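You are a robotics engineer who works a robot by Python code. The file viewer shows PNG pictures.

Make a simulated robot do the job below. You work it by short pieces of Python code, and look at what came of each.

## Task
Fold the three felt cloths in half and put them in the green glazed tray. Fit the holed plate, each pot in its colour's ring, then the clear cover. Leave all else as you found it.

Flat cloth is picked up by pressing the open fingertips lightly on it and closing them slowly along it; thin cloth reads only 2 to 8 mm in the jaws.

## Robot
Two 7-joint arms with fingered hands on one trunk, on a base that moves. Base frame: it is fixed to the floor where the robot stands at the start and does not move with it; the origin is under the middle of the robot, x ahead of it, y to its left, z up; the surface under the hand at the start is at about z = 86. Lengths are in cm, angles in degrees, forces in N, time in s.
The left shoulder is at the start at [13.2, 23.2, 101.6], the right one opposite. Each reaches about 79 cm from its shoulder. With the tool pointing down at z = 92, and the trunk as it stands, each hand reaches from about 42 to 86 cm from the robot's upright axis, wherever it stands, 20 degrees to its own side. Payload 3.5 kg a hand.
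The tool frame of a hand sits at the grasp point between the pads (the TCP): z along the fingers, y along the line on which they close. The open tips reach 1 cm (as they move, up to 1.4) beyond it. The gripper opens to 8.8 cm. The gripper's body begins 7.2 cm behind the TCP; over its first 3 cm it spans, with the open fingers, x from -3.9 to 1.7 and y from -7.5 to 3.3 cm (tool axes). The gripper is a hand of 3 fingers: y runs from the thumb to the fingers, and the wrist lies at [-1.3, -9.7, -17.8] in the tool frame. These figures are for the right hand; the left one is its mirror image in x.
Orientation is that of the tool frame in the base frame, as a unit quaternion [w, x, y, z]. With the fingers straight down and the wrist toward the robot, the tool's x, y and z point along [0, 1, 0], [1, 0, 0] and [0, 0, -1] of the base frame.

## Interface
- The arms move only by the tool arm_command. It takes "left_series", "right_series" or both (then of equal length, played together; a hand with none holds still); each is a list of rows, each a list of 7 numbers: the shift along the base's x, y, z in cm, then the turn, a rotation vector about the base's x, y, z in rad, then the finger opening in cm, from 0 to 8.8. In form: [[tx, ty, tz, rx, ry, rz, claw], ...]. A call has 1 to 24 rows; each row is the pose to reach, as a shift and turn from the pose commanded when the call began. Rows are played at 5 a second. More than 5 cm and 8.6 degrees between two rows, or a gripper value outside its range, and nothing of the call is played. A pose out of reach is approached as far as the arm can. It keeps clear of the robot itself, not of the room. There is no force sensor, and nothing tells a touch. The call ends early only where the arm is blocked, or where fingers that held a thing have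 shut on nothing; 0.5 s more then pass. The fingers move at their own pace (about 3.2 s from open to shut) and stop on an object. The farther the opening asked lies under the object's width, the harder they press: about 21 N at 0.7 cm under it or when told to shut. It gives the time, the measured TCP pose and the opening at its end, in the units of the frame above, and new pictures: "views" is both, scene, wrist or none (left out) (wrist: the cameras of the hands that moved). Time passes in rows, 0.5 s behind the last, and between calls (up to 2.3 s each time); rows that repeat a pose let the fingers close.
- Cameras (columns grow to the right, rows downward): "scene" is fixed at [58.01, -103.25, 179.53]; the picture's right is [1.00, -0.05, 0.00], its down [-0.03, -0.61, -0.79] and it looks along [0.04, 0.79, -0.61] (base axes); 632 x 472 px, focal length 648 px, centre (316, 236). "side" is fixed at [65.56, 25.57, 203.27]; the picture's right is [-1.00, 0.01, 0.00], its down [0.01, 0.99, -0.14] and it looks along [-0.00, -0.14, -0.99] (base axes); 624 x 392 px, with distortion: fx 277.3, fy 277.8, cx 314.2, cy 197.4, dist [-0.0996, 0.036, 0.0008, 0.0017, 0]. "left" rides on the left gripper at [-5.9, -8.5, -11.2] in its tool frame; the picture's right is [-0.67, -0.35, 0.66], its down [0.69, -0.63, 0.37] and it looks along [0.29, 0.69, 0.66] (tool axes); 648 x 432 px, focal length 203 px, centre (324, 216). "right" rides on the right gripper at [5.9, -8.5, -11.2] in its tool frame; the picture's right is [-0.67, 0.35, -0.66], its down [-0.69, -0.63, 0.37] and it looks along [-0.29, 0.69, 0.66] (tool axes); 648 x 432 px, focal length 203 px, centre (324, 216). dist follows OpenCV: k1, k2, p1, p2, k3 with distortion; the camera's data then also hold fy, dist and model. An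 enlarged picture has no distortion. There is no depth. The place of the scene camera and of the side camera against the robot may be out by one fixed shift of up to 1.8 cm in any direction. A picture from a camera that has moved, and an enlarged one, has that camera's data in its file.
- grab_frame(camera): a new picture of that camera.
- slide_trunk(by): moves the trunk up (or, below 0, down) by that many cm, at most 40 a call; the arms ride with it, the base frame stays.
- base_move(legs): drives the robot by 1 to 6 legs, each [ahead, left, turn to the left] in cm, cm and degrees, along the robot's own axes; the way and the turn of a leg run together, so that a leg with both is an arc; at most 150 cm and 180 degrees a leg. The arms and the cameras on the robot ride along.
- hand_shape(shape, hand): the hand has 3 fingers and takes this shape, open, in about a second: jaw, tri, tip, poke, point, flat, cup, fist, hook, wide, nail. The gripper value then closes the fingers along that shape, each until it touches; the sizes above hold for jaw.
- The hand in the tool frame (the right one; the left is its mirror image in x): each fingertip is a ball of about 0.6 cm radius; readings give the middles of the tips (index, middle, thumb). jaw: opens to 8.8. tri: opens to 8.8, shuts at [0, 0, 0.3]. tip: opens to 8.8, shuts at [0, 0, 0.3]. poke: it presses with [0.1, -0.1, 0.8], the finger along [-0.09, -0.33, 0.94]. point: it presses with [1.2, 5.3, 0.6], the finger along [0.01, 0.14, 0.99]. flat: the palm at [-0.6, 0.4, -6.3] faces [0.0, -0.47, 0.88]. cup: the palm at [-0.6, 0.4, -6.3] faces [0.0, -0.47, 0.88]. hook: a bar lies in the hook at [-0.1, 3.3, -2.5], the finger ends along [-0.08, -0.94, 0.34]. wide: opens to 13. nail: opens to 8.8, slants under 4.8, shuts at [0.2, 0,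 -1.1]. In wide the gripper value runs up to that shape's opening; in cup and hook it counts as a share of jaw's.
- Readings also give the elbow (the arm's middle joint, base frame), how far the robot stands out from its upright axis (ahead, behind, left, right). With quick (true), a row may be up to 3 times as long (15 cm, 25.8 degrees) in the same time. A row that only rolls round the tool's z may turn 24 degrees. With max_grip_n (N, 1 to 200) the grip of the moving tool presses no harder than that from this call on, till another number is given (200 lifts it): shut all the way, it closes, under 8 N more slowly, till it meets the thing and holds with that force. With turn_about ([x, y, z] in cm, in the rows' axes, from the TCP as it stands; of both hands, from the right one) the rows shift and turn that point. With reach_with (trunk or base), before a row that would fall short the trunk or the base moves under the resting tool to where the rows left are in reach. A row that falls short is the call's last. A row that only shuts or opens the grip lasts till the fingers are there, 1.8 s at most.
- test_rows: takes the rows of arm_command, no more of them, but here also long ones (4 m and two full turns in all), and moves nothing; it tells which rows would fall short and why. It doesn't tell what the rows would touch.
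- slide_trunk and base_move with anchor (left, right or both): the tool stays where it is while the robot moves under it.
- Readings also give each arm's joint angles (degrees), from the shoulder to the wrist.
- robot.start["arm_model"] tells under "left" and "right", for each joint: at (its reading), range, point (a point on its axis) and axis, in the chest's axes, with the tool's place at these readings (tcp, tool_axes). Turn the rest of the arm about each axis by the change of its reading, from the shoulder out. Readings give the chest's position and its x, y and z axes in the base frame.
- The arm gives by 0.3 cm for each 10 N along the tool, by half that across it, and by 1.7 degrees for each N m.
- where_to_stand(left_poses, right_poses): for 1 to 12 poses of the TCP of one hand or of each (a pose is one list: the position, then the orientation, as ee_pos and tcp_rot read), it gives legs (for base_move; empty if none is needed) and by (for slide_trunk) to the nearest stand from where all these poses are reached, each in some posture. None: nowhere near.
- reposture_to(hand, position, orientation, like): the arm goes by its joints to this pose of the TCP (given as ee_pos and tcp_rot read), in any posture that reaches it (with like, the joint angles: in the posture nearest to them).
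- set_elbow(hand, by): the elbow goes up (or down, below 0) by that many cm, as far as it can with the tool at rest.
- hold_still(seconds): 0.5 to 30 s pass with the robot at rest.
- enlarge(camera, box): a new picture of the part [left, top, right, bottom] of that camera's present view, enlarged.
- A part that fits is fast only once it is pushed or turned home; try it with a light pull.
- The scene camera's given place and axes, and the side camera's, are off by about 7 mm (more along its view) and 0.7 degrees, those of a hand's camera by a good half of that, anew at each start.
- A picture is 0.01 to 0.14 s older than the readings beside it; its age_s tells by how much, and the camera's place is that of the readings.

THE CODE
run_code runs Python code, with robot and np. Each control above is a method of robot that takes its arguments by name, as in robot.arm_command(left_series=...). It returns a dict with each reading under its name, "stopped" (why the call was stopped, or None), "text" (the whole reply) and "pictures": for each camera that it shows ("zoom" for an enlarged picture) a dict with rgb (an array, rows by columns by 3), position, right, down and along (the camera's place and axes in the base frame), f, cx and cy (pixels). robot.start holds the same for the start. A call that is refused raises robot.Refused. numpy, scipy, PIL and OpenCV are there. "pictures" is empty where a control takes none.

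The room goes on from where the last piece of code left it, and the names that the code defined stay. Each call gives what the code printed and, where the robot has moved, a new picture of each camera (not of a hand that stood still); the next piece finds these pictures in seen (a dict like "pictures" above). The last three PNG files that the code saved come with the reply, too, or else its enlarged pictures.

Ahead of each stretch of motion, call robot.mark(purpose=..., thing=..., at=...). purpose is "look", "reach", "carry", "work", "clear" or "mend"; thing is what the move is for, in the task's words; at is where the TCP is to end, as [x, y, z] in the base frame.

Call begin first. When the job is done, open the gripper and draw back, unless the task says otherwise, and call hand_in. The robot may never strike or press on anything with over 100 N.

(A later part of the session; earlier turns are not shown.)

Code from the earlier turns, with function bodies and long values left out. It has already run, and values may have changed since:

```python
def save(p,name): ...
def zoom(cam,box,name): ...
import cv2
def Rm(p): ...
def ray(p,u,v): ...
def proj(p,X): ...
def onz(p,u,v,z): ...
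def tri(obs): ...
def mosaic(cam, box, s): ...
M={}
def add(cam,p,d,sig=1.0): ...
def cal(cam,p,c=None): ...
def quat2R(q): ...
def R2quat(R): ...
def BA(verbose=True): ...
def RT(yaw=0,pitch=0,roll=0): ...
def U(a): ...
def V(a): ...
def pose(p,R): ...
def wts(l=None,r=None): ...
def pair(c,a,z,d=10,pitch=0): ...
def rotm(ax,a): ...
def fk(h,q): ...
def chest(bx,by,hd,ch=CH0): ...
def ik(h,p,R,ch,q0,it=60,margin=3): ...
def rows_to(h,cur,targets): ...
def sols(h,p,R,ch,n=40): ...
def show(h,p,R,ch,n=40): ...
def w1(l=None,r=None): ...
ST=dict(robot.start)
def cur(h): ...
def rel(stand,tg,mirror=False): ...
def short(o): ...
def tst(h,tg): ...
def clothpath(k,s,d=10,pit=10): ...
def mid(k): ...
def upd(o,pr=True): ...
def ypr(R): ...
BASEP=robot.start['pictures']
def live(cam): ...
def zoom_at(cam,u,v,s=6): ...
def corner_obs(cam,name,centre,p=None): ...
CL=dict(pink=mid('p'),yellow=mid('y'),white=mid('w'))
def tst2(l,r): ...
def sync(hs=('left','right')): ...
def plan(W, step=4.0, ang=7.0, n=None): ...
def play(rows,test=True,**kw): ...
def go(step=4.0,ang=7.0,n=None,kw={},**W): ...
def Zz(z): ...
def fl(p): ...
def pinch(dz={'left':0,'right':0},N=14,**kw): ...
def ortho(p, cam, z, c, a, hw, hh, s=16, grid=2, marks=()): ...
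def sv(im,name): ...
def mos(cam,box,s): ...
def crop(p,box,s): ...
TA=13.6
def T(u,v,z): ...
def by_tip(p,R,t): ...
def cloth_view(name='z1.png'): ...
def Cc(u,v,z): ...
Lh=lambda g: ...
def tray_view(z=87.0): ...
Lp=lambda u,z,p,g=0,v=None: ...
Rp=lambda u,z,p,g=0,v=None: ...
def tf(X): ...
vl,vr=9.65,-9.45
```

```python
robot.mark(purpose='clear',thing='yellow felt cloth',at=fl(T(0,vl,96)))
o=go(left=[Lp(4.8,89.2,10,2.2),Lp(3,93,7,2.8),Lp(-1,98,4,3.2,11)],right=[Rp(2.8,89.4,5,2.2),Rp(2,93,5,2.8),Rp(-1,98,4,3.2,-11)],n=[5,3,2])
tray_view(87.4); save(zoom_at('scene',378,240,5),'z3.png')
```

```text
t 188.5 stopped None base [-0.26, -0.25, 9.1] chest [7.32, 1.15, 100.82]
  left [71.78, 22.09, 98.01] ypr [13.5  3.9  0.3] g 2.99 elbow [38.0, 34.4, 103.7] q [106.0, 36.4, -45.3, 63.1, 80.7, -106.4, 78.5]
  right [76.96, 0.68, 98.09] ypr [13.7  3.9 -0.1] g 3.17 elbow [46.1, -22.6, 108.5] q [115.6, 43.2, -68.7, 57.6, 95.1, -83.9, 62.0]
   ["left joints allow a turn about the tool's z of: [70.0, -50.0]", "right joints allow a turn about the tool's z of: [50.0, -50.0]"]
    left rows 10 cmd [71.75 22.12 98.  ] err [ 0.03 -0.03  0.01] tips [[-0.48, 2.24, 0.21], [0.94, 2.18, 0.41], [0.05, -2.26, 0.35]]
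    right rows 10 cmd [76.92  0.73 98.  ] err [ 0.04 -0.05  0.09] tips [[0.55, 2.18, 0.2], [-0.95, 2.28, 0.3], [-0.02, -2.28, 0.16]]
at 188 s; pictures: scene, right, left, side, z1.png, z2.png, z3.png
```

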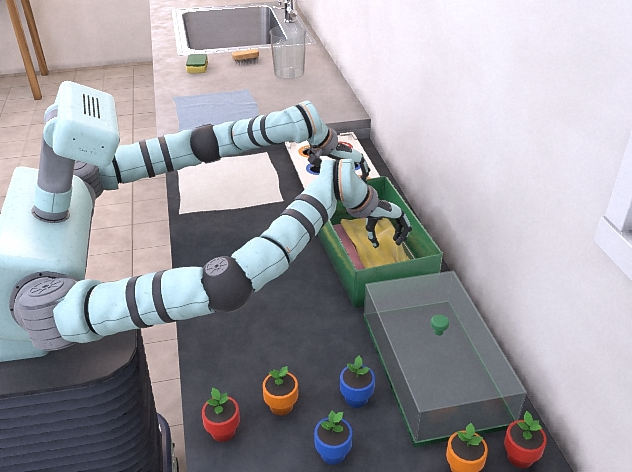

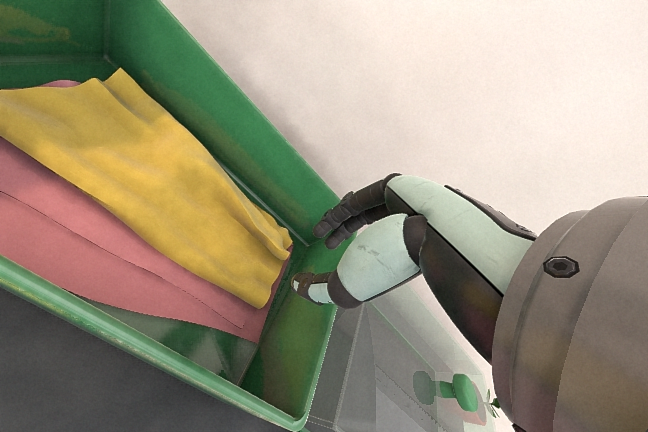

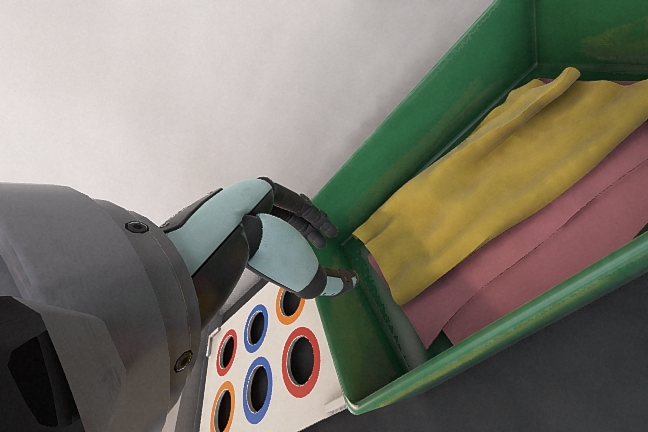

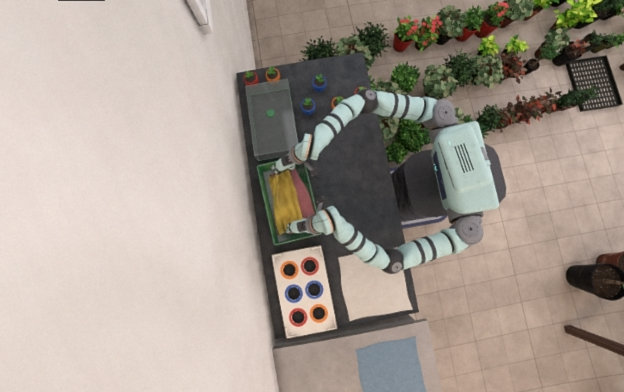

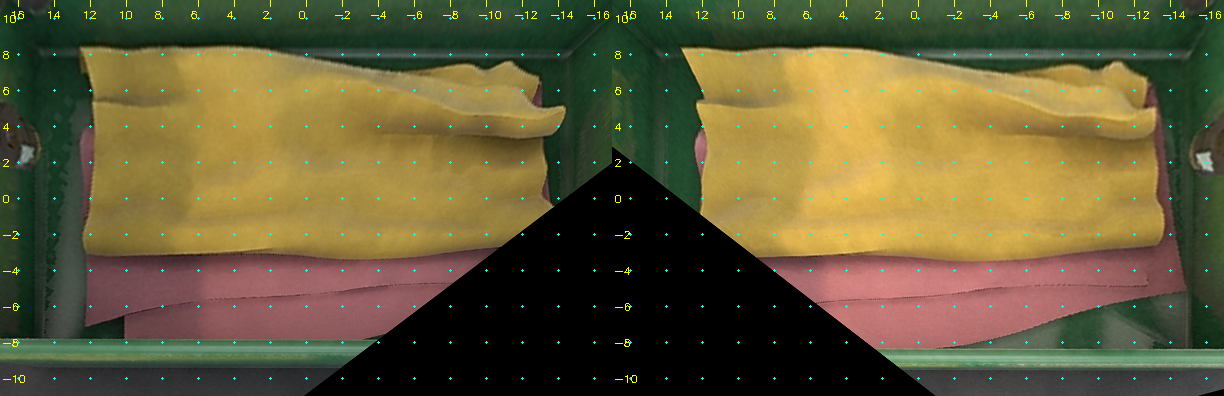

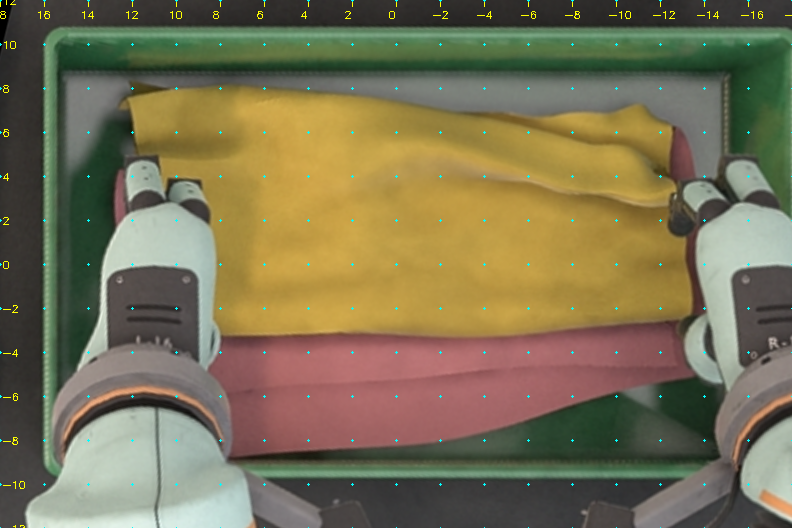

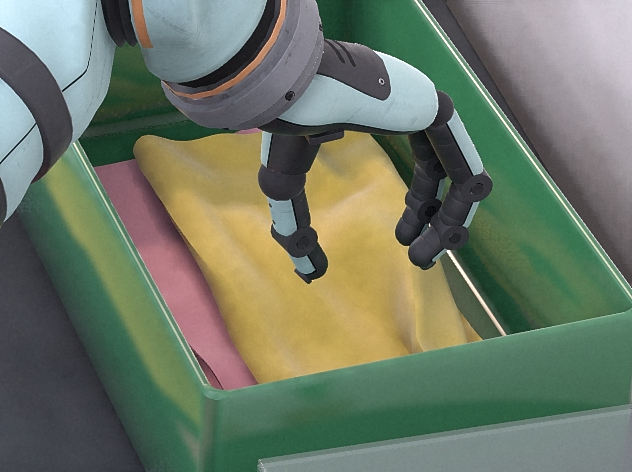

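```python
zr=zoom_at('right',270,245,6); zl=zoom_at('left',555,88,6); save(zr,'z1.png'); save(zl,'z2.png')
u,v=proj(cal('side',BASEP['side']),T(4,-11,88))[0]; z=zoom_at('side',u,v,6); sv(ortho(z,'side',88.0,T(3,-9,0),TA,7,7,s=50,grid=1),'z3.png')
```

```text
at 188 s; pictures: z1.png, z2.png, z3.png
```

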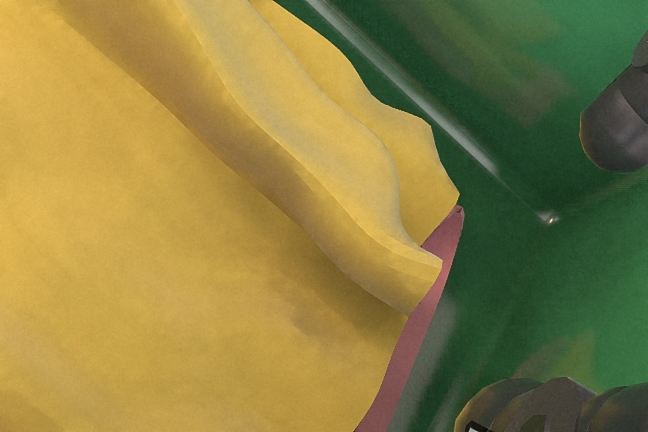

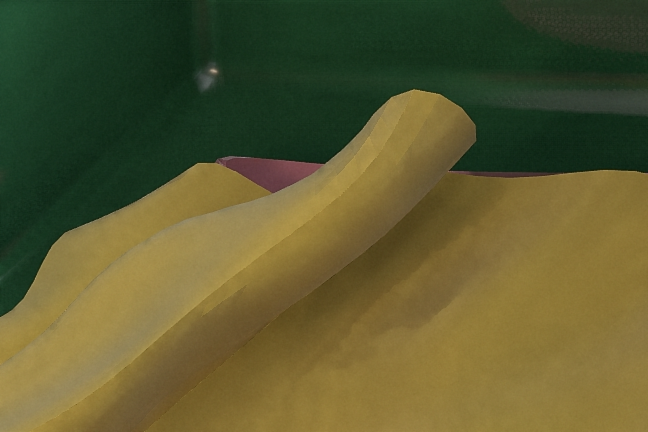

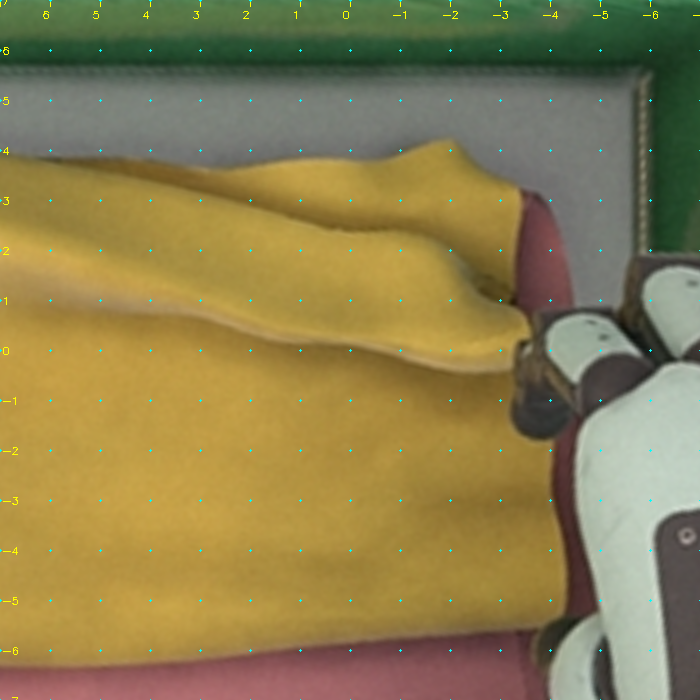

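```python
zrc,zlc=cal('right',zr),cal('left',zl)
for n,(p1,p2) in dict(top_end=((441,260),(413,90)),bot_corner=((459,195),(215,163)),bot_bump=((430,125),(65,232)),front=((385,145),(160,228)),pinkcorner=((462,208),(222,158))).items():
    X,e=tri([(zrc,*p1),(zlc,*p2)]); print(n,tf(X),e)
# stereo heights along u at a few v, by matching the two hand pictures
ml=mosaic('left',[330,20,648,330],3); mr=mosaic('right',[0,40,330,380],3)
for zz in(87.2,88.0,88.8):
    A=ortho(ml,'left',zz,T(2,-8,0),TA,7,7,s=28,grid=1); B=ortho(mr,'right',zz,T(2,-8,0),TA,7,7,s=28,grid=1)
    out=np.vstack([A,B]) if zz==87.2 else np.hstack([out,np.vstack([A,B])])
sv(out,'z1.png')
```

```text
top_end [  3.13 -12.1   89.98] [0.03 0.03]
bot_corner [  6.06 -12.44  88.04] [0.06 0.06]
bot_bump [  7.3  -11.14  87.74] [0.01 0.01]
front [  4.64 -10.08  89.5 ] [0.02 0.02]
pinkcorner [  6.23 -12.8   87.67] [0.01 0.01]
at 188 s; pictures: z1.png
```

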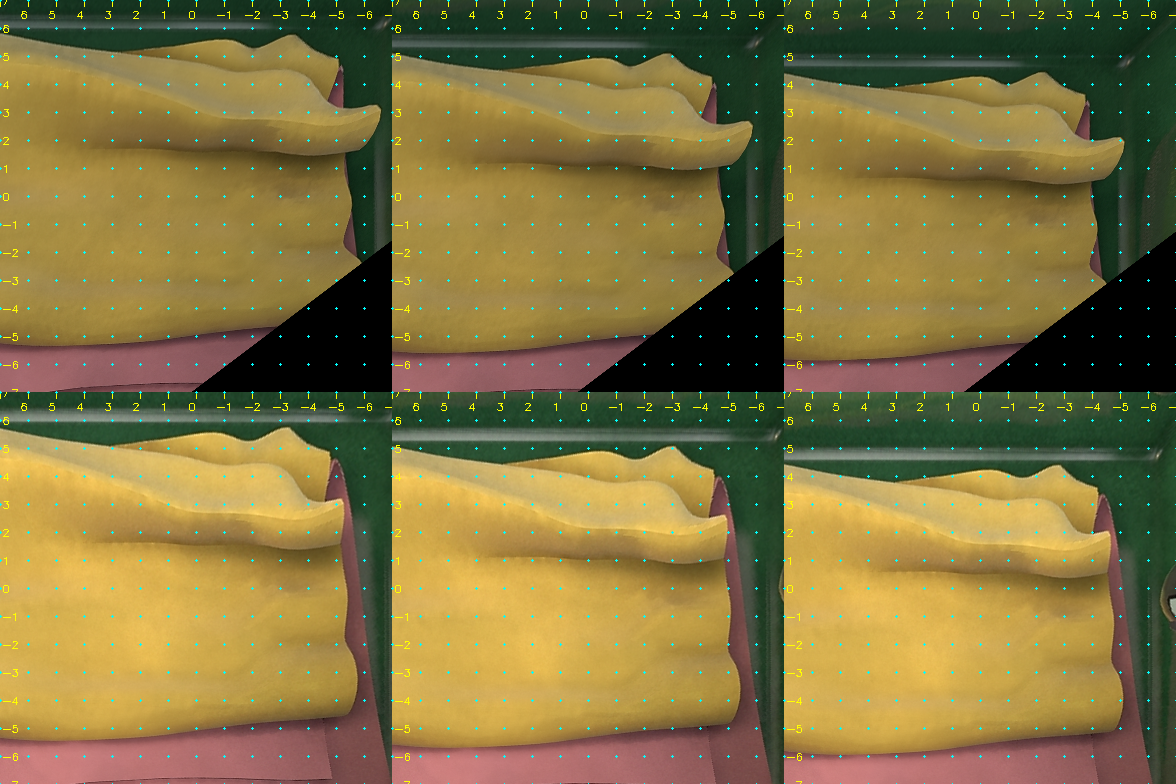

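```python
vr2=-10.3
robot.mark(purpose='mend',thing='yellow felt cloth',at=fl(T(3.9,vr2,89.2)))
o=go(right=[Rp(3.6,92.3,6,3.4,vr2),Rp(3.85,89.15,5,3.4,vr2),Rp(3.7,89.15,5,0,vr2),Rp(3.7,89.15,5,0,vr2)],n=[3,3,7,1])
if o and not o['stopped']:
    o=go(right=[Rp(4.2,91.2,9,0,vr2),Rp(5.8,91.3,13,0,vr2),Rp(4.4,89.2,7,0,vr2)],n=[3,3,4])
zr=zoom_at('right',290,255,3); zl=zoom_at('left',555,88,5); save(zr,'z1.png'); save(zl,'z2.png')
u,v=proj(cal('side',BASEP['side']),T(2,-7,88))[0]; z=zoom_at('side',u,v,6); sv(ortho(z,'side',88.0,T(1,-7,0),TA,9,9,s=36,grid=1),'z3.png')
```

```text
t 192.7 stopped None base [-0.26, -0.25, 9.1] chest [7.32, 1.17, 100.82]
  left [71.77, 22.09, 98.02] ypr [13.5  3.9  0.2] g 2.99 elbow [38.0, 34.4, 103.7] q [106.0, 36.4, -45.3, 63.1, 80.7, -106.4, 78.5]
  right [81.42, 2.56, 89.23] ypr [13.7  5.  -0. ] g 0.32 elbow [46.7, -17.7, 103.6] q [109.2, 31.7, -68.5, 39.6, 86.3, -69.2, 50.4]
   ["right joints allow a turn about the tool's z of: [30.0, -30.0]"]
    right rows 14 cmd [81.33  2.52 89.15] err [0.09 0.04 0.08] tips [[0.61, 0.65, 0.24], [-0.94, 0.33, 0.21], [0.12, -0.38, 0.15]]
t 195.7 stopped None base [-0.26, -0.24, 9.1] chest [7.31, 1.17, 100.84]
  left [71.77, 22.1, 98.02] ypr [13.5  3.9  0.2] g 2.99 elbow [38.0, 34.4, 103.7] q [105.9, 36.4, -45.3, 63.1, 80.7, -106.3, 78.5]
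  right [82.09, 2.66, 89.21] ypr [13.7  6.8 -0.2] g 0.0 elbow [46.7, -17.5, 103.71] q [109.5, 31.5, -70.5, 38.8, 85.5, -66.0, 50.0]
   ["right joints allow a turn about the tool's z of: [30.0, -20.0]"]
    right rows 10 cmd [82.01  2.68 89.2 ] err [ 0.08 -0.02  0.01] tips [[0.68, 0.63, 0.37], [-0.94, 0.33, 0.21], [-0.05, -0.38, 0.2]]
at 196 s; pictures: scene, right, side, z1.png, z2.png, z3.png
```

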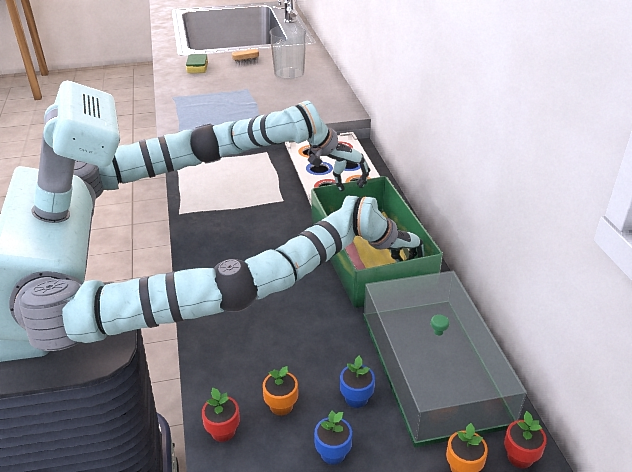

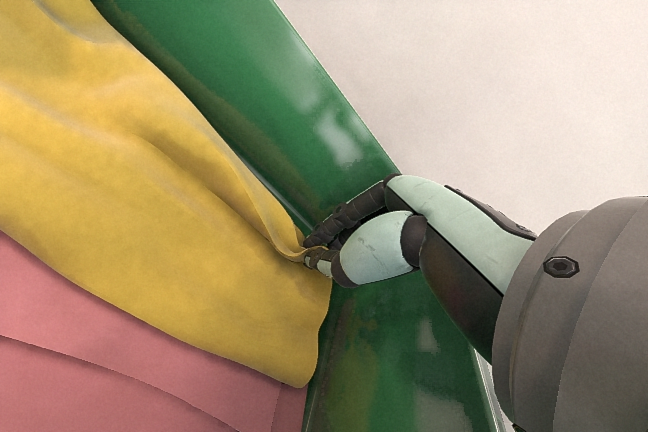

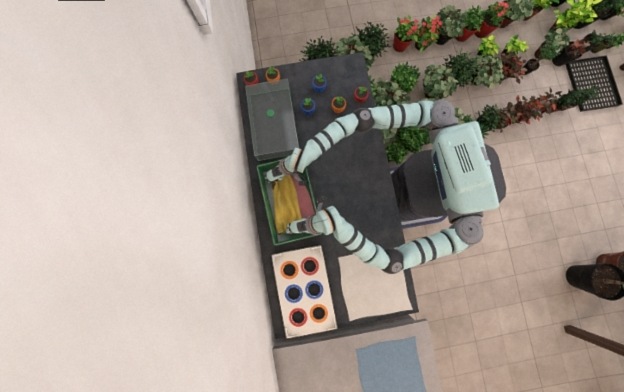

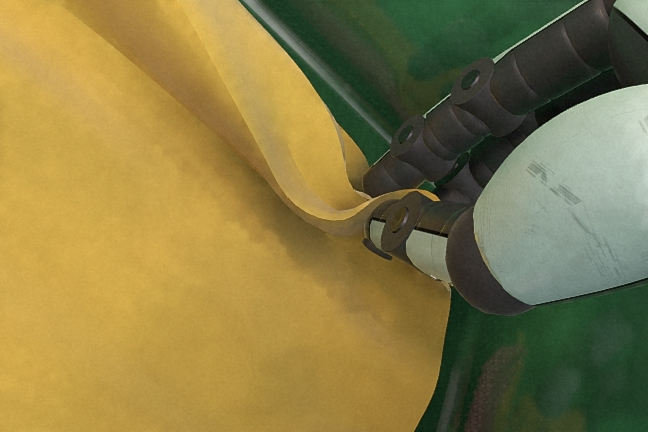

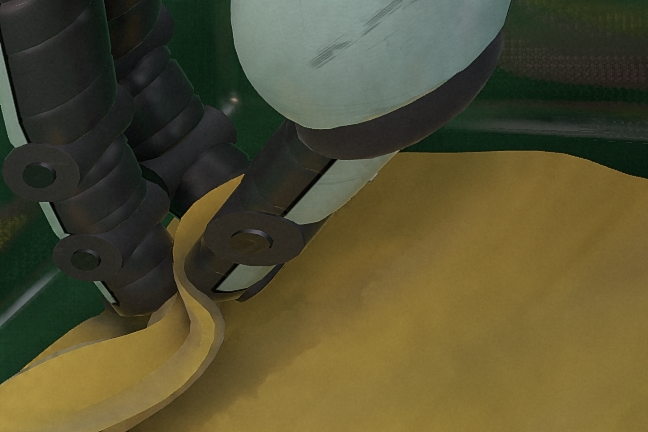

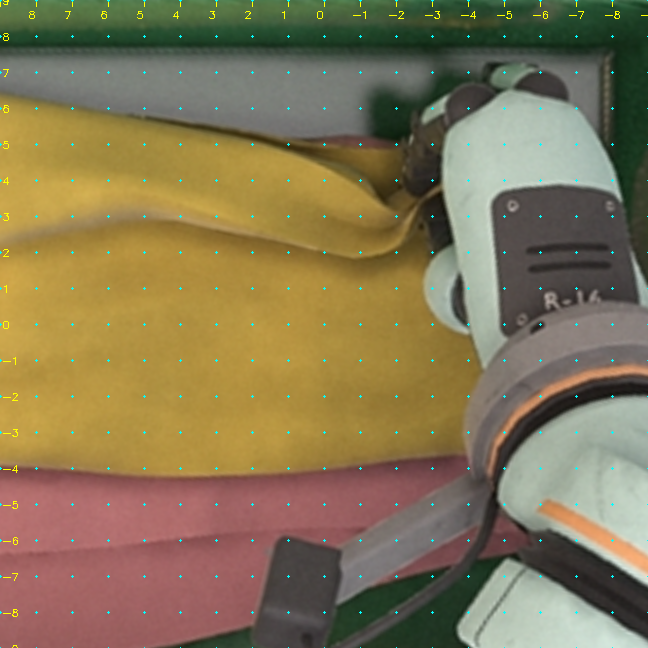

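```python
robot.mark(purpose='work',thing='yellow felt cloth',at=fl(T(1.2,vr2,88.8)))
o=go(right=[Rp(4.3,88.8,3,1.6,vr2),Rp(1.3,88.8,-3,7.4,vr2),Rp(1.0,92,-1,7,vr2),Rp(-2,98,4,6.4,-10.5)],n=[3,11,2,3])
tray_view(87.6); zl=zoom_at('left',545,100,4); save(zl,'z3.png')
```

```text
t 200.1 stopped None base [-0.26, -0.24, 9.1] chest [7.3, 1.16, 100.9]
  left [71.81, 22.1, 97.97] ypr [13.5  3.8  0.2] g 2.99 elbow [38.0, 34.4, 103.7] q [105.8, 36.3, -45.3, 63.0, 80.6, -106.2, 78.4]
  right [75.87, 0.93, 97.95] ypr [13.6  4.1  0. ] g 6.59 elbow [46.0, -23.5, 108.3] q [114.6, 44.6, -67.8, 62.3, 94.2, -85.4, 65.6]
   ["right joints allow a turn about the tool's z of: [60.0, -50.0]"]
    right rows 19 cmd [75.84  0.98 98.  ] err [ 0.03 -0.05 -0.05] tips [[0.47, 3.79, 0.46], [-0.86, 3.85, 0.32], [-0.02, -3.73, 0.34]]
at 200 s; pictures: scene, right, side, z1.png, z2.png, z3.png
```

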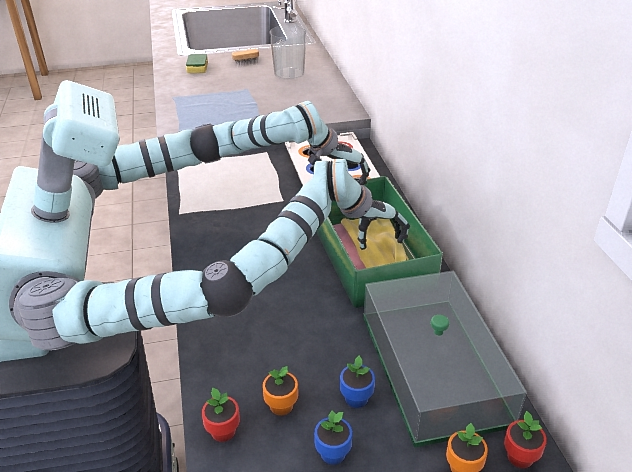

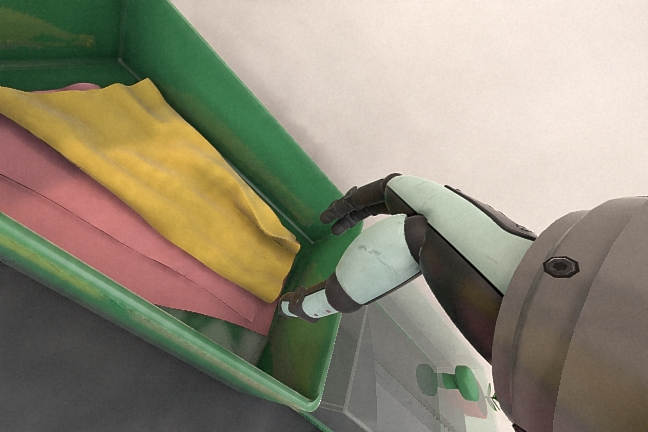

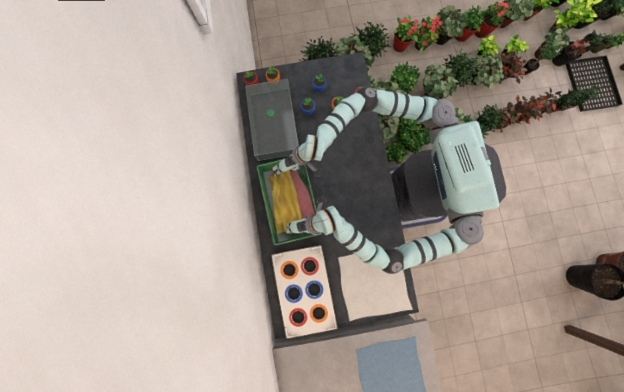

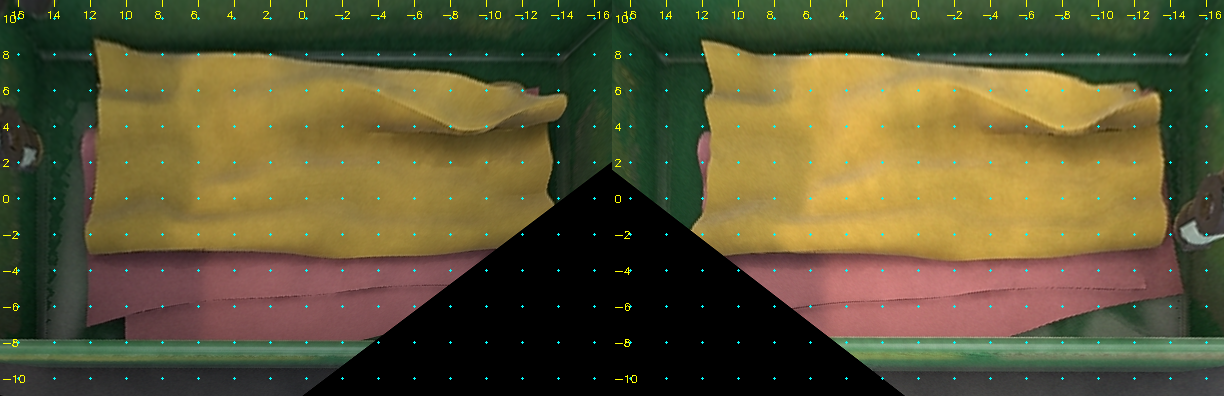

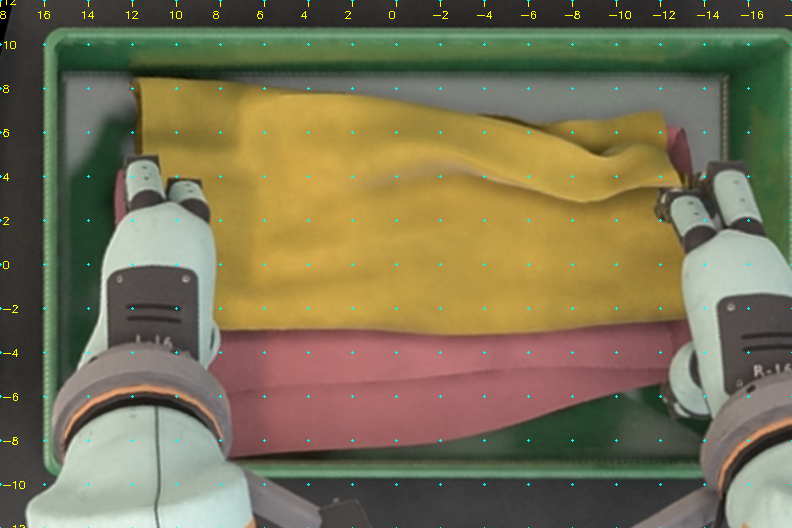

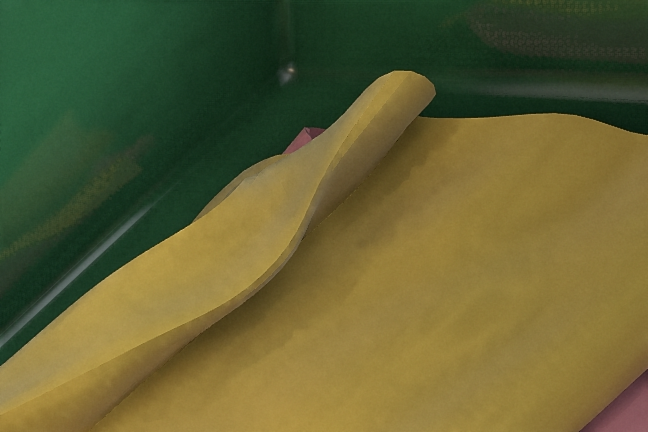

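```python
c,a=CL['white']; c=np.r_[c,0]
S=cal('side',M['side'])
def edge_u(pic,cam,v,u0=9,u1=17):
    q=cal(cam,pic); us=np.arange(u0,u1,0.02); px=proj(q,[Cc(u,v,86.1) for u in us]).astype(np.float32)-.5
    g=cv2.remap(np.asarray(pic['rgb']).astype(np.float32).mean(2),px[None,:,0],px[None,:,1],cv2.INTER_LINEAR)[0]
    th=(g[:20].mean()+g[-20:].mean())/2; return us[np.argmax(g<th)]
print([(v,round(edge_u(M['side'],'side',v),2)) for v in(-12,-11,-10,-9,-5,0,5,9,10,11,12)])
sv(ortho(M['side'],'side',86.1,c,a,18,17,s=18),'z1.png')
TBA=9.57
def stand(u,v,hd): p=u*U(TBA)+v*V(TBA); return (p[0],p[1],hd)
pickL=[(Cc(14,9.8,96),RT(a,2),3),(Cc(11.4,9.8,87),RT(a,1.5),3),(Cc(6,9.8,100),RT(a,10),0),(Cc(2,9.8,113),RT(a,22),0)]
pickR=[(Cc(14,-9.8,96),RT(a,2),3),(Cc(11.4,-9.8,87),RT(a,1.5),3),(Cc(6,-9.8,100),RT(a,10),0),(Cc(2,-9.8,113),RT(a,22),0)]
for s_ in[stand(0,18,9.6),stand(0,24,9.6),stand(0,30,9.6),stand(3,14,8)]:
    print(np.round(s_,1),tst2(rel(s_,pickL),rel(s_,pickR))[:260])
layL=[Lp(-8,121,33),Lp(7,111,38),Lp(-7.5,97.5,2),Lp(5.5,89,10)]; layR=[Rp(-8,121,33),Rp(7,111,38),Rp(-7.5,97.5,2),Rp(5.5,89,10)]
for s_ in[stand(6,0.3,10),stand(3,14,8),stand(5,14,9.6)]:
    print('lay',np.round(s_,1),tst2(rel(s_,layL),rel(s_,layR))[:260])
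```

```text
[(-12, np.float64(13.12)), (-11, np.float64(13.06)), (-10, np.float64(13.04)), (-9, np.float64(13.04)), (-5, np.float64(13.4)), (0, np.float64(13.92)), (5, np.float64(13.52)), (9, np.float64(13.2)), (10, np.float64(13.2)), (11, np.float64(13.2)), (12, np.float64(13.18))]
[-3.  17.7  9.6] every row is in reach
[-4.  23.7  9.6] every row is in reach
[-5.  29.6  9.6] every row is in reach
[ 0.6 14.3  8. ] every row is in reach
lay [ 5.9  1.3 10. ] every row is in reach
lay [ 0.6 14.3  8. ] every row is in reach
lay [ 2.6 14.6  9.6] every row is in reach
at 200 s; pictures: scene, side, z1.png
```

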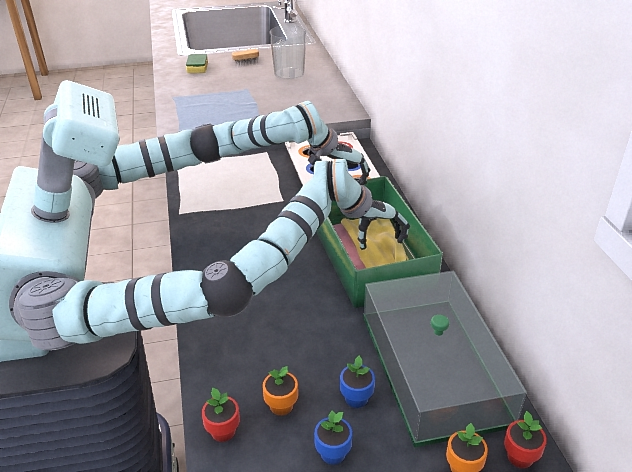

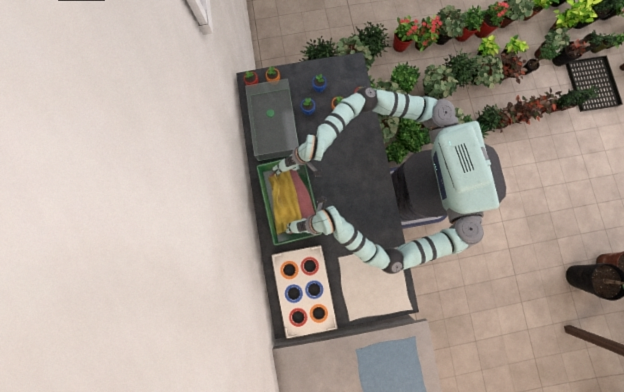

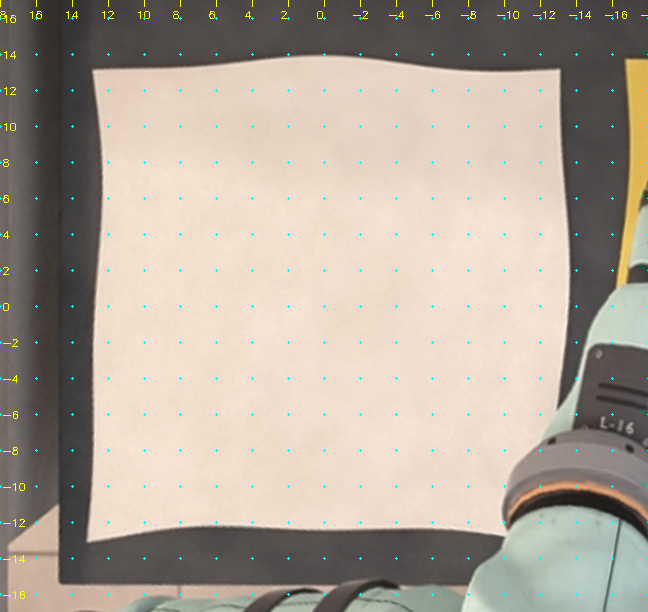

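```python
def drive_to(s_):
    x,y,h=ST['robot x, y, heading']; d=np.array([s_[0]-x,s_[1]-y,0]); hm=(h+s_[2])/2
    o=upd(robot.base_move(legs=[[float(d@U(hm)),float(d@V(hm)),float(s_[2]-h)]])); sync(); return o
wl,wr=10.0,-10.3
robot.mark(purpose='reach',thing='white felt cloth',at=fl(Cc(11.6,wl,87)))
o=drive_to(stand(3,14.5,8.6))
if not o['stopped']:
    o=go(left=[(Cc(21,2,99.5),RT(11,3),3),(Cc(13,wl-1,94.5),RT(a,2),3),(Cc(11.55,wl,90),RT(a,1.5),3)],
         right=[(Cc(21,-20,100),RT(11,3),3),(Cc(13,wr-1,94.5),RT(a,2),3),(Cc(11.45,wr,90),RT(a,1.5),3)],step=[4,4,2.5])
```

```text
t 202.1 stopped None base [0.75, 14.94, 8.7] chest [8.06, 15.71, 100.9]
  left [72.61, 36.33, 98.03] ypr [13.3  3.7 -0.1] g 2.99 elbow [38.9, 48.9, 103.7] q [105.7, 36.5, -45.2, 63.2, 80.8, -106.2, 78.5]
  right [76.58, 15.05, 98.01] ypr [13.3  4.1  0. ] g 6.59 elbow [46.7, -9.2, 108.3] q [114.6, 44.8, -67.7, 62.5, 94.3, -85.5, 65.7]
t 205.4 stopped None base [0.74, 14.94, 8.7] chest [7.83, 15.9, 101.06]
  left [50.4, 57.21, 89.95] ypr [10.   1.7 -0.1] g 2.99 elbow [14.8, 69.7, 102.4] q [52.4, 91.7, -18.4, 117.5, 96.3, -85.4, 70.6]
  right [53.78, 37.21, 90.02] ypr [ 9.8  1.4 -0.2] g 2.88 elbow [44.1, 5.4, 109.7] q [125.0, 18.3, -81.5, 80.7, 98.8, -101.2, 122.1]
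   ["left joints allow a turn about the tool's z of: [100.0, -70.0]", "right joints allow a turn about the tool's z of: [20.0, -130.0]"]
    left rows 11 cmd [50.29 57.1  90.  ] err [ 0.11  0.11 -0.05] tips [[-0.54, 2.05, 0.32], [0.91, 2.06, 0.37], [0.05, -2.26, 0.35]]
    right rows 11 cmd [53.67 37.08 90.  ] err [0.11 0.13 0.02] tips [[0.47, 2.06, 0.37], [-0.95, 2.14, 0.35], [0.0, -2.06, 0.37]]
at 205 s; pictures: scene, right, left, side
```

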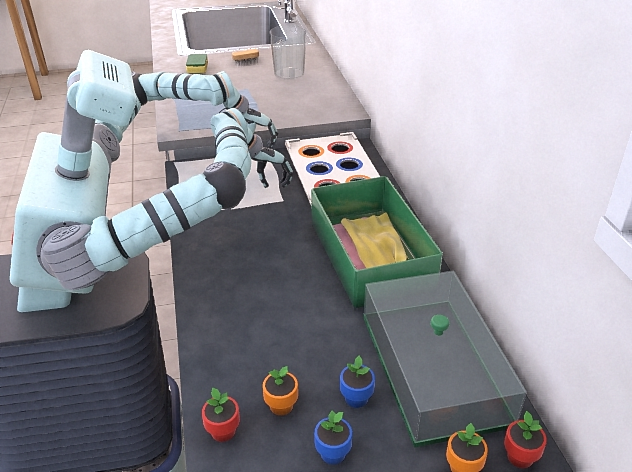

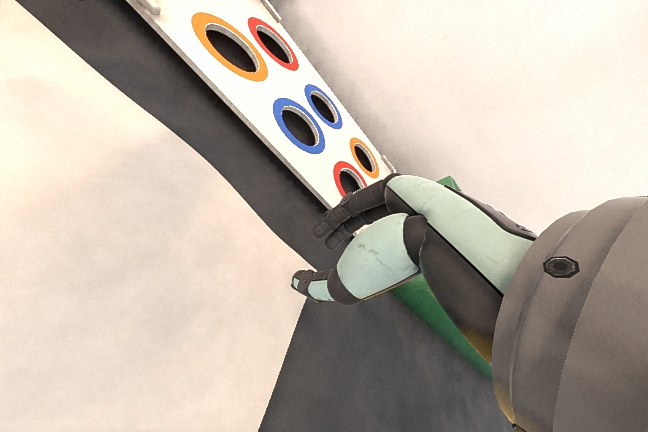

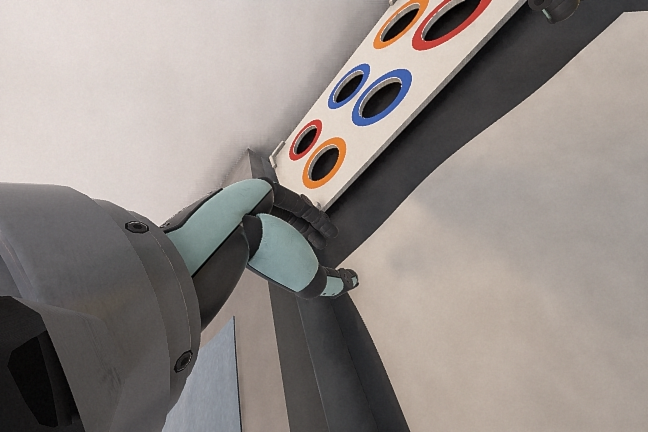

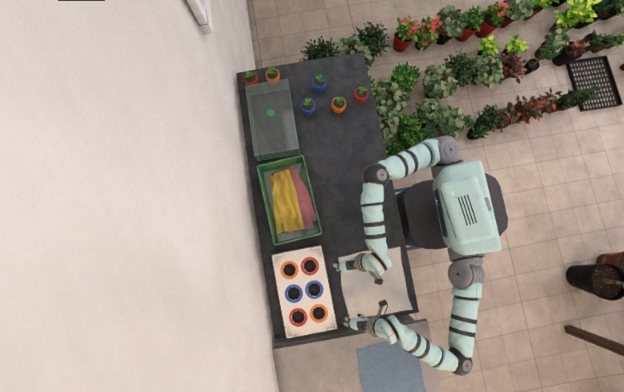

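```python
M['L2']=mosaic('left',[240,0,648,330],3); M['R2']=mosaic('right',[20,0,420,330],3)
print('L',[(v,round(float(edge_u(M['L2'],'left',v,11,15.5)),2)) for v in(-10,-5,0,5,9,10,11)])
print('R',[(v,round(float(edge_u(M['R2'],'right',v,11,15.5)),2)) for v in(-11,-10,-9,-5,0,5)])
save(M['L2'],'z1.png'); save(M['R2'],'z2.png')
```

```text
L [(-10, 13.06), (-5, 13.34), (0, 13.86), (5, 13.48), (9, 13.2), (10, 13.18), (11, 11.24)]
R [(-11, 13.0), (-10, 12.98), (-9, 12.94), (-5, 13.28), (0, 13.78), (5, 13.4)]
at 205 s; pictures: z1.png, z2.png
```

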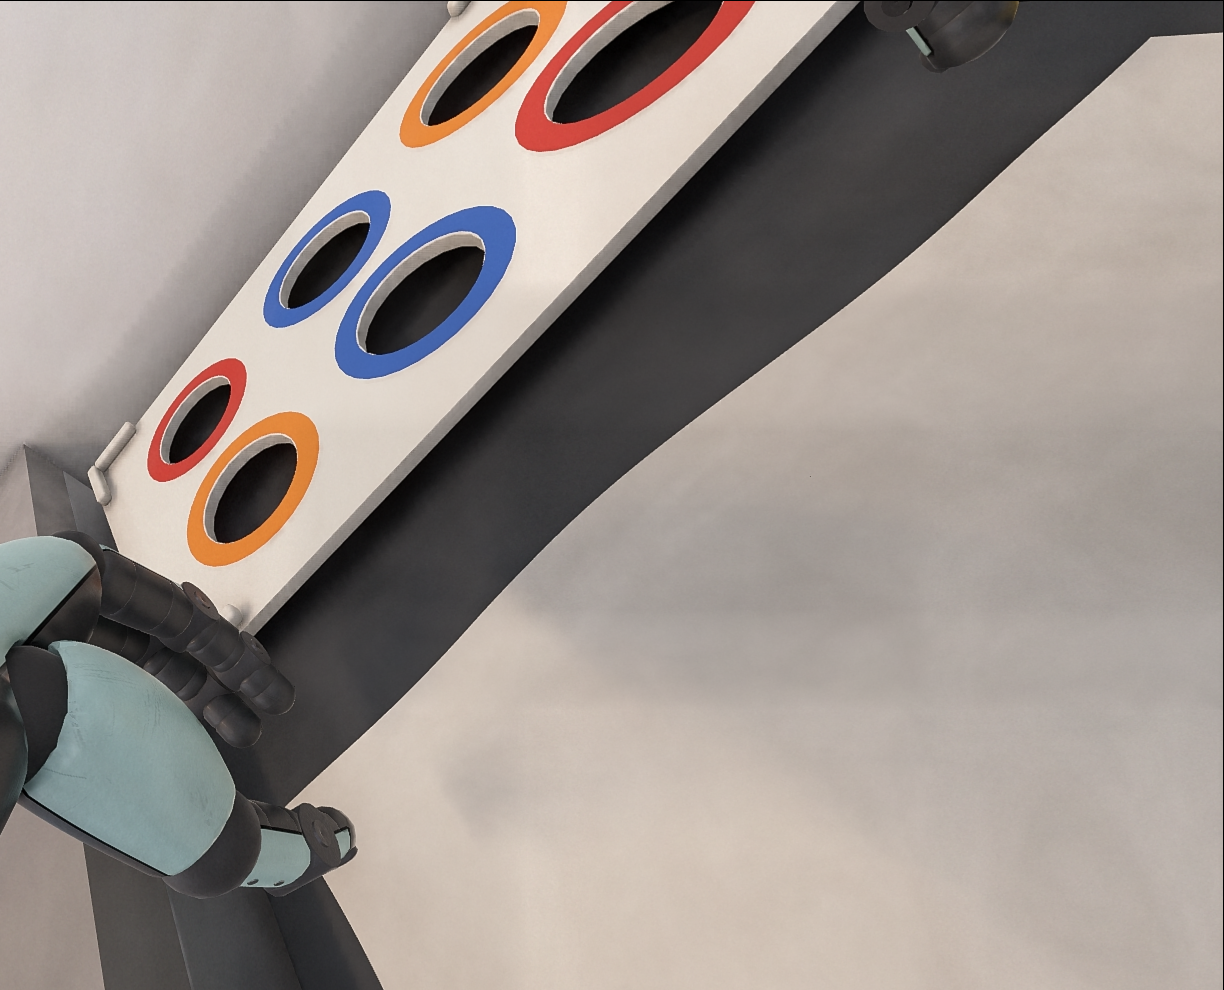

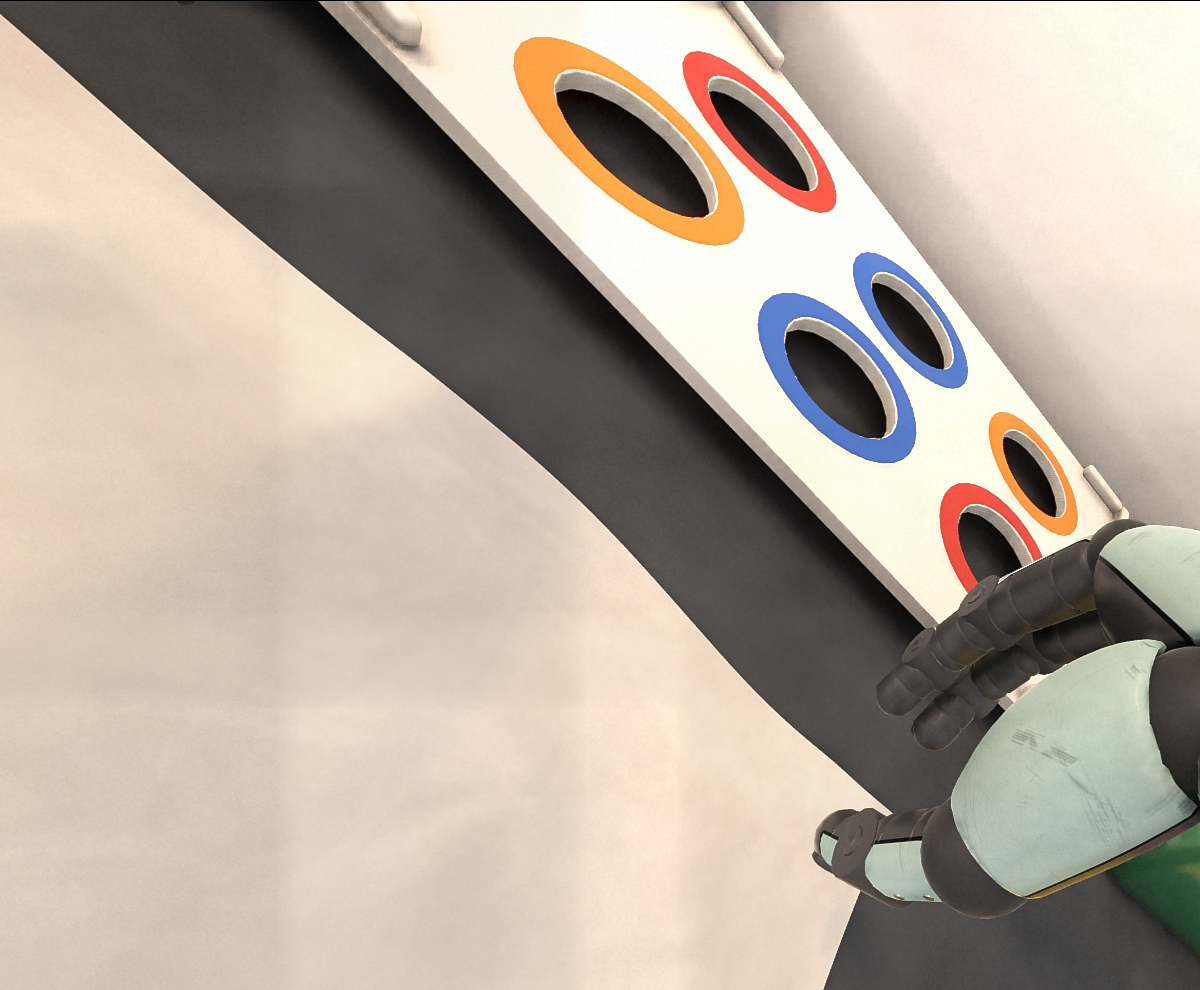

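```python
o=go(left=[(Cc(11.45,wl,88),RT(a,1.6),3),(Cc(11.45,wl,86.8),RT(a,1.6),3)],right=[(Cc(11.25,wr,88),RT(a,1.3),3),(Cc(11.25,wr,86.78),RT(a,1.3),3)],n=[2,3])
if o and not o['stopped']:
    robot.mark(purpose='work',thing='white felt cloth',at=fl(Cc(12.9,wl,87)))
    o=go(left=[(Cc(12.9,wl,86.68),RT(a,2.5),0),(Cc(12.9,wl,86.68),RT(a,2.5),0)],right=[(Cc(12.7,wr,86.66),RT(a,2.2),0),(Cc(12.7,wr,86.66),RT(a,2.2),0)],n=[12,2],kw=dict(test=False))
save(zoom_at('left',335,255,4),'z1.png'); save(zoom_at('right',315,255,4),'z2.png'); save(zoom_at('scene',272,182,6),'z3.png')
```

```text
t 206.8 stopped None base [0.74, 14.93, 8.7] chest [7.6, 15.79, 101.11]
  left [50.17, 57.16, 87.05] ypr [10.   1.6  0.1] g 3.02 elbow [14.5, 69.8, 101.2] q [48.2, 90.4, -19.1, 118.3, 91.0, -81.7, 70.5]
  right [53.49, 37.19, 87.11] ypr [ 9.7  1.5 -0.1] g 2.95 elbow [44.4, 5.6, 108.0] q [122.2, 17.2, -83.2, 81.3, 95.3, -99.3, 123.4]
   ["left joints allow a turn about the tool's z of: [110.0, -70.0]", "right joints allow a turn about the tool's z of: [20.0, -130.0]"]
    left rows 5 cmd [50.19 57.09 86.8 ] err [-0.02  0.07  0.25] tips [[-0.54, 2.05, 0.32], [0.91, 2.06, 0.37], [0.13, -2.11, 0.27]]
    right rows 5 cmd [53.47 37.05 86.78] err [0.02 0.14 0.33] tips [[0.47, 2.06, 0.37], [-0.95, 2.14, 0.35], [0.03, -2.08, 0.23]]
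t 210.4 stopped None base [0.75, 14.93, 8.7] chest [7.64, 15.71, 101.05]
  left [51.72, 57.39, 87.04] ypr [9.8 2.7 0.2] g 0.0 elbow [15.7, 69.6, 99.8] q [49.9, 86.8, -19.2, 115.7, 89.3, -83.3, 69.2]
  right [54.89, 37.31, 87.01] ypr [ 9.7  2.1 -0.2] g 0.32 elbow [44.4, 5.7, 107.5] q [121.6, 16.7, -83.1, 78.7, 93.5, -98.2, 120.9]
   ["left joints allow a turn about the tool's z of: [110.0, -70.0]", "right joints allow a turn about the tool's z of: [20.0, -120.0]"]
    left rows 14 cmd [51.62 57.33 86.68] err [0.1  0.06 0.36] tips [[-0.66, 0.21, 0.31], [0.85, 0.07, 0.31], [0.07, -0.12, 0.26]]
    right rows 14 cmd [54.9  37.3  86.66] err [-0.01  0.01  0.35] tips [[0.76, 0.39, 0.33], [-0.93, 0.4, 0.11], [0.05, -0.29, -0.06]]
at 210 s; pictures: scene, right, left, side, z1.png, z2.png, z3.png
```

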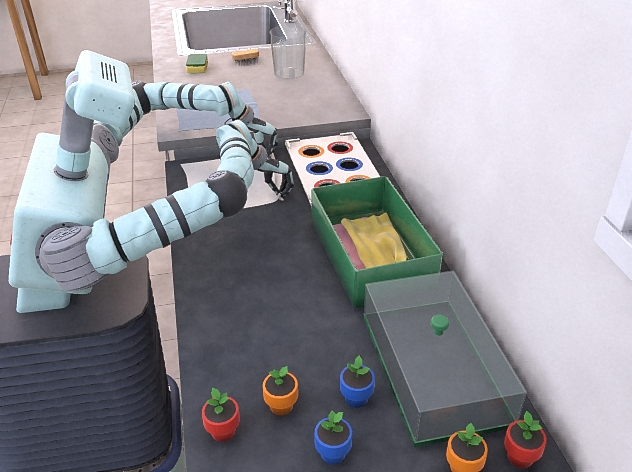

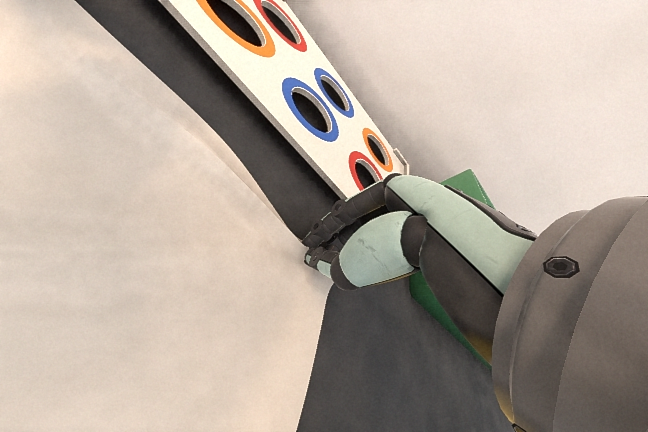

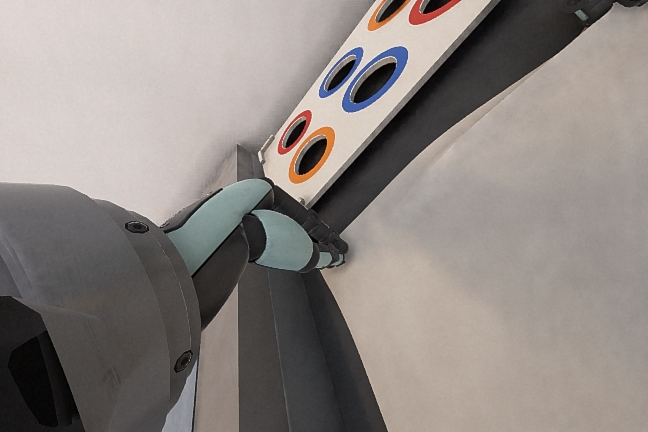

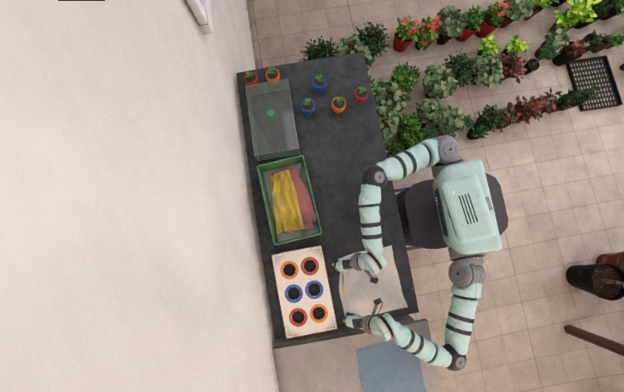

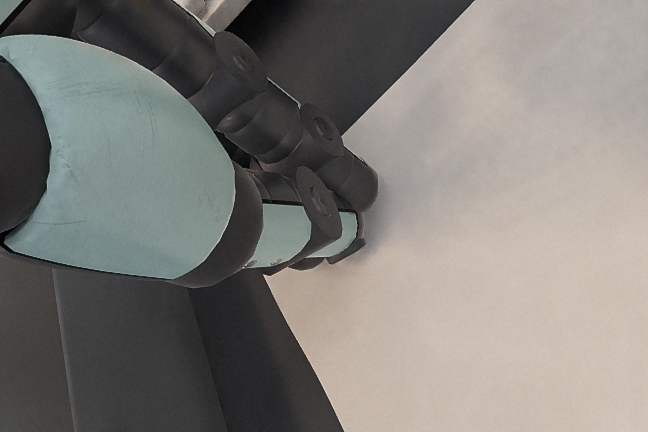

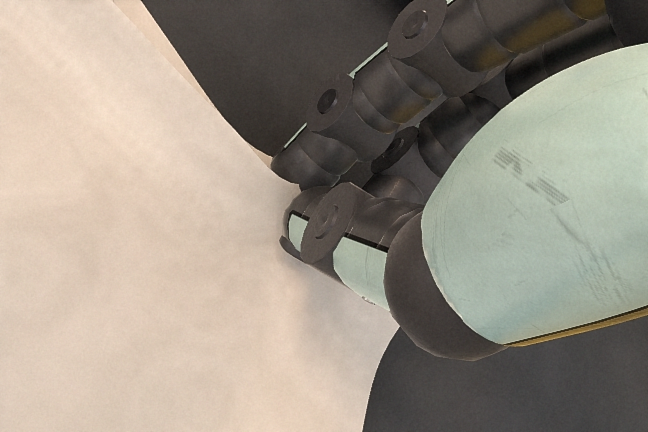

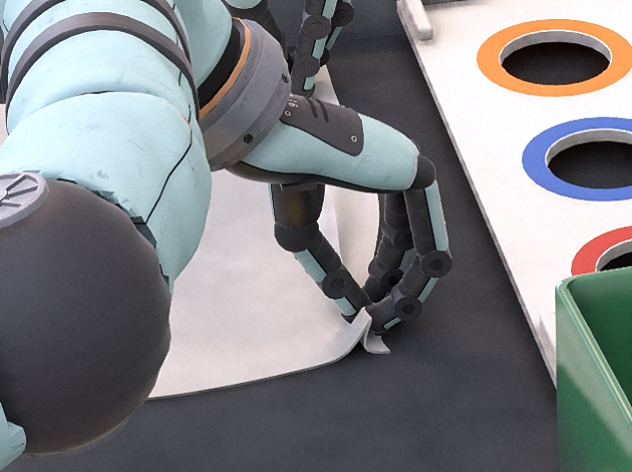

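```python
ml=mosaic('left',[280,120,480,330],3)
print([(v,round(float(edge_u(ml,'left',v,13.3,17.5)),2)) for v in(4,6,7,8)])
u,v=proj(cal('side',BASEP['side']),Cc(13,5,86))[0]; z=zoom_at('side',u,v,5); sv(np.hstack([ortho(z,'side',86.1,Cc(11,6,0),a,10,8,s=28,grid=1),ortho(ml,'left',86.1,Cc(11,6,0),a,10,8,s=28,grid=1)]),'z1.png')
```

```text
[(4, 14.94), (6, 14.82), (7, 14.78), (8, 14.74)]
at 210 s; pictures: z1.png
```

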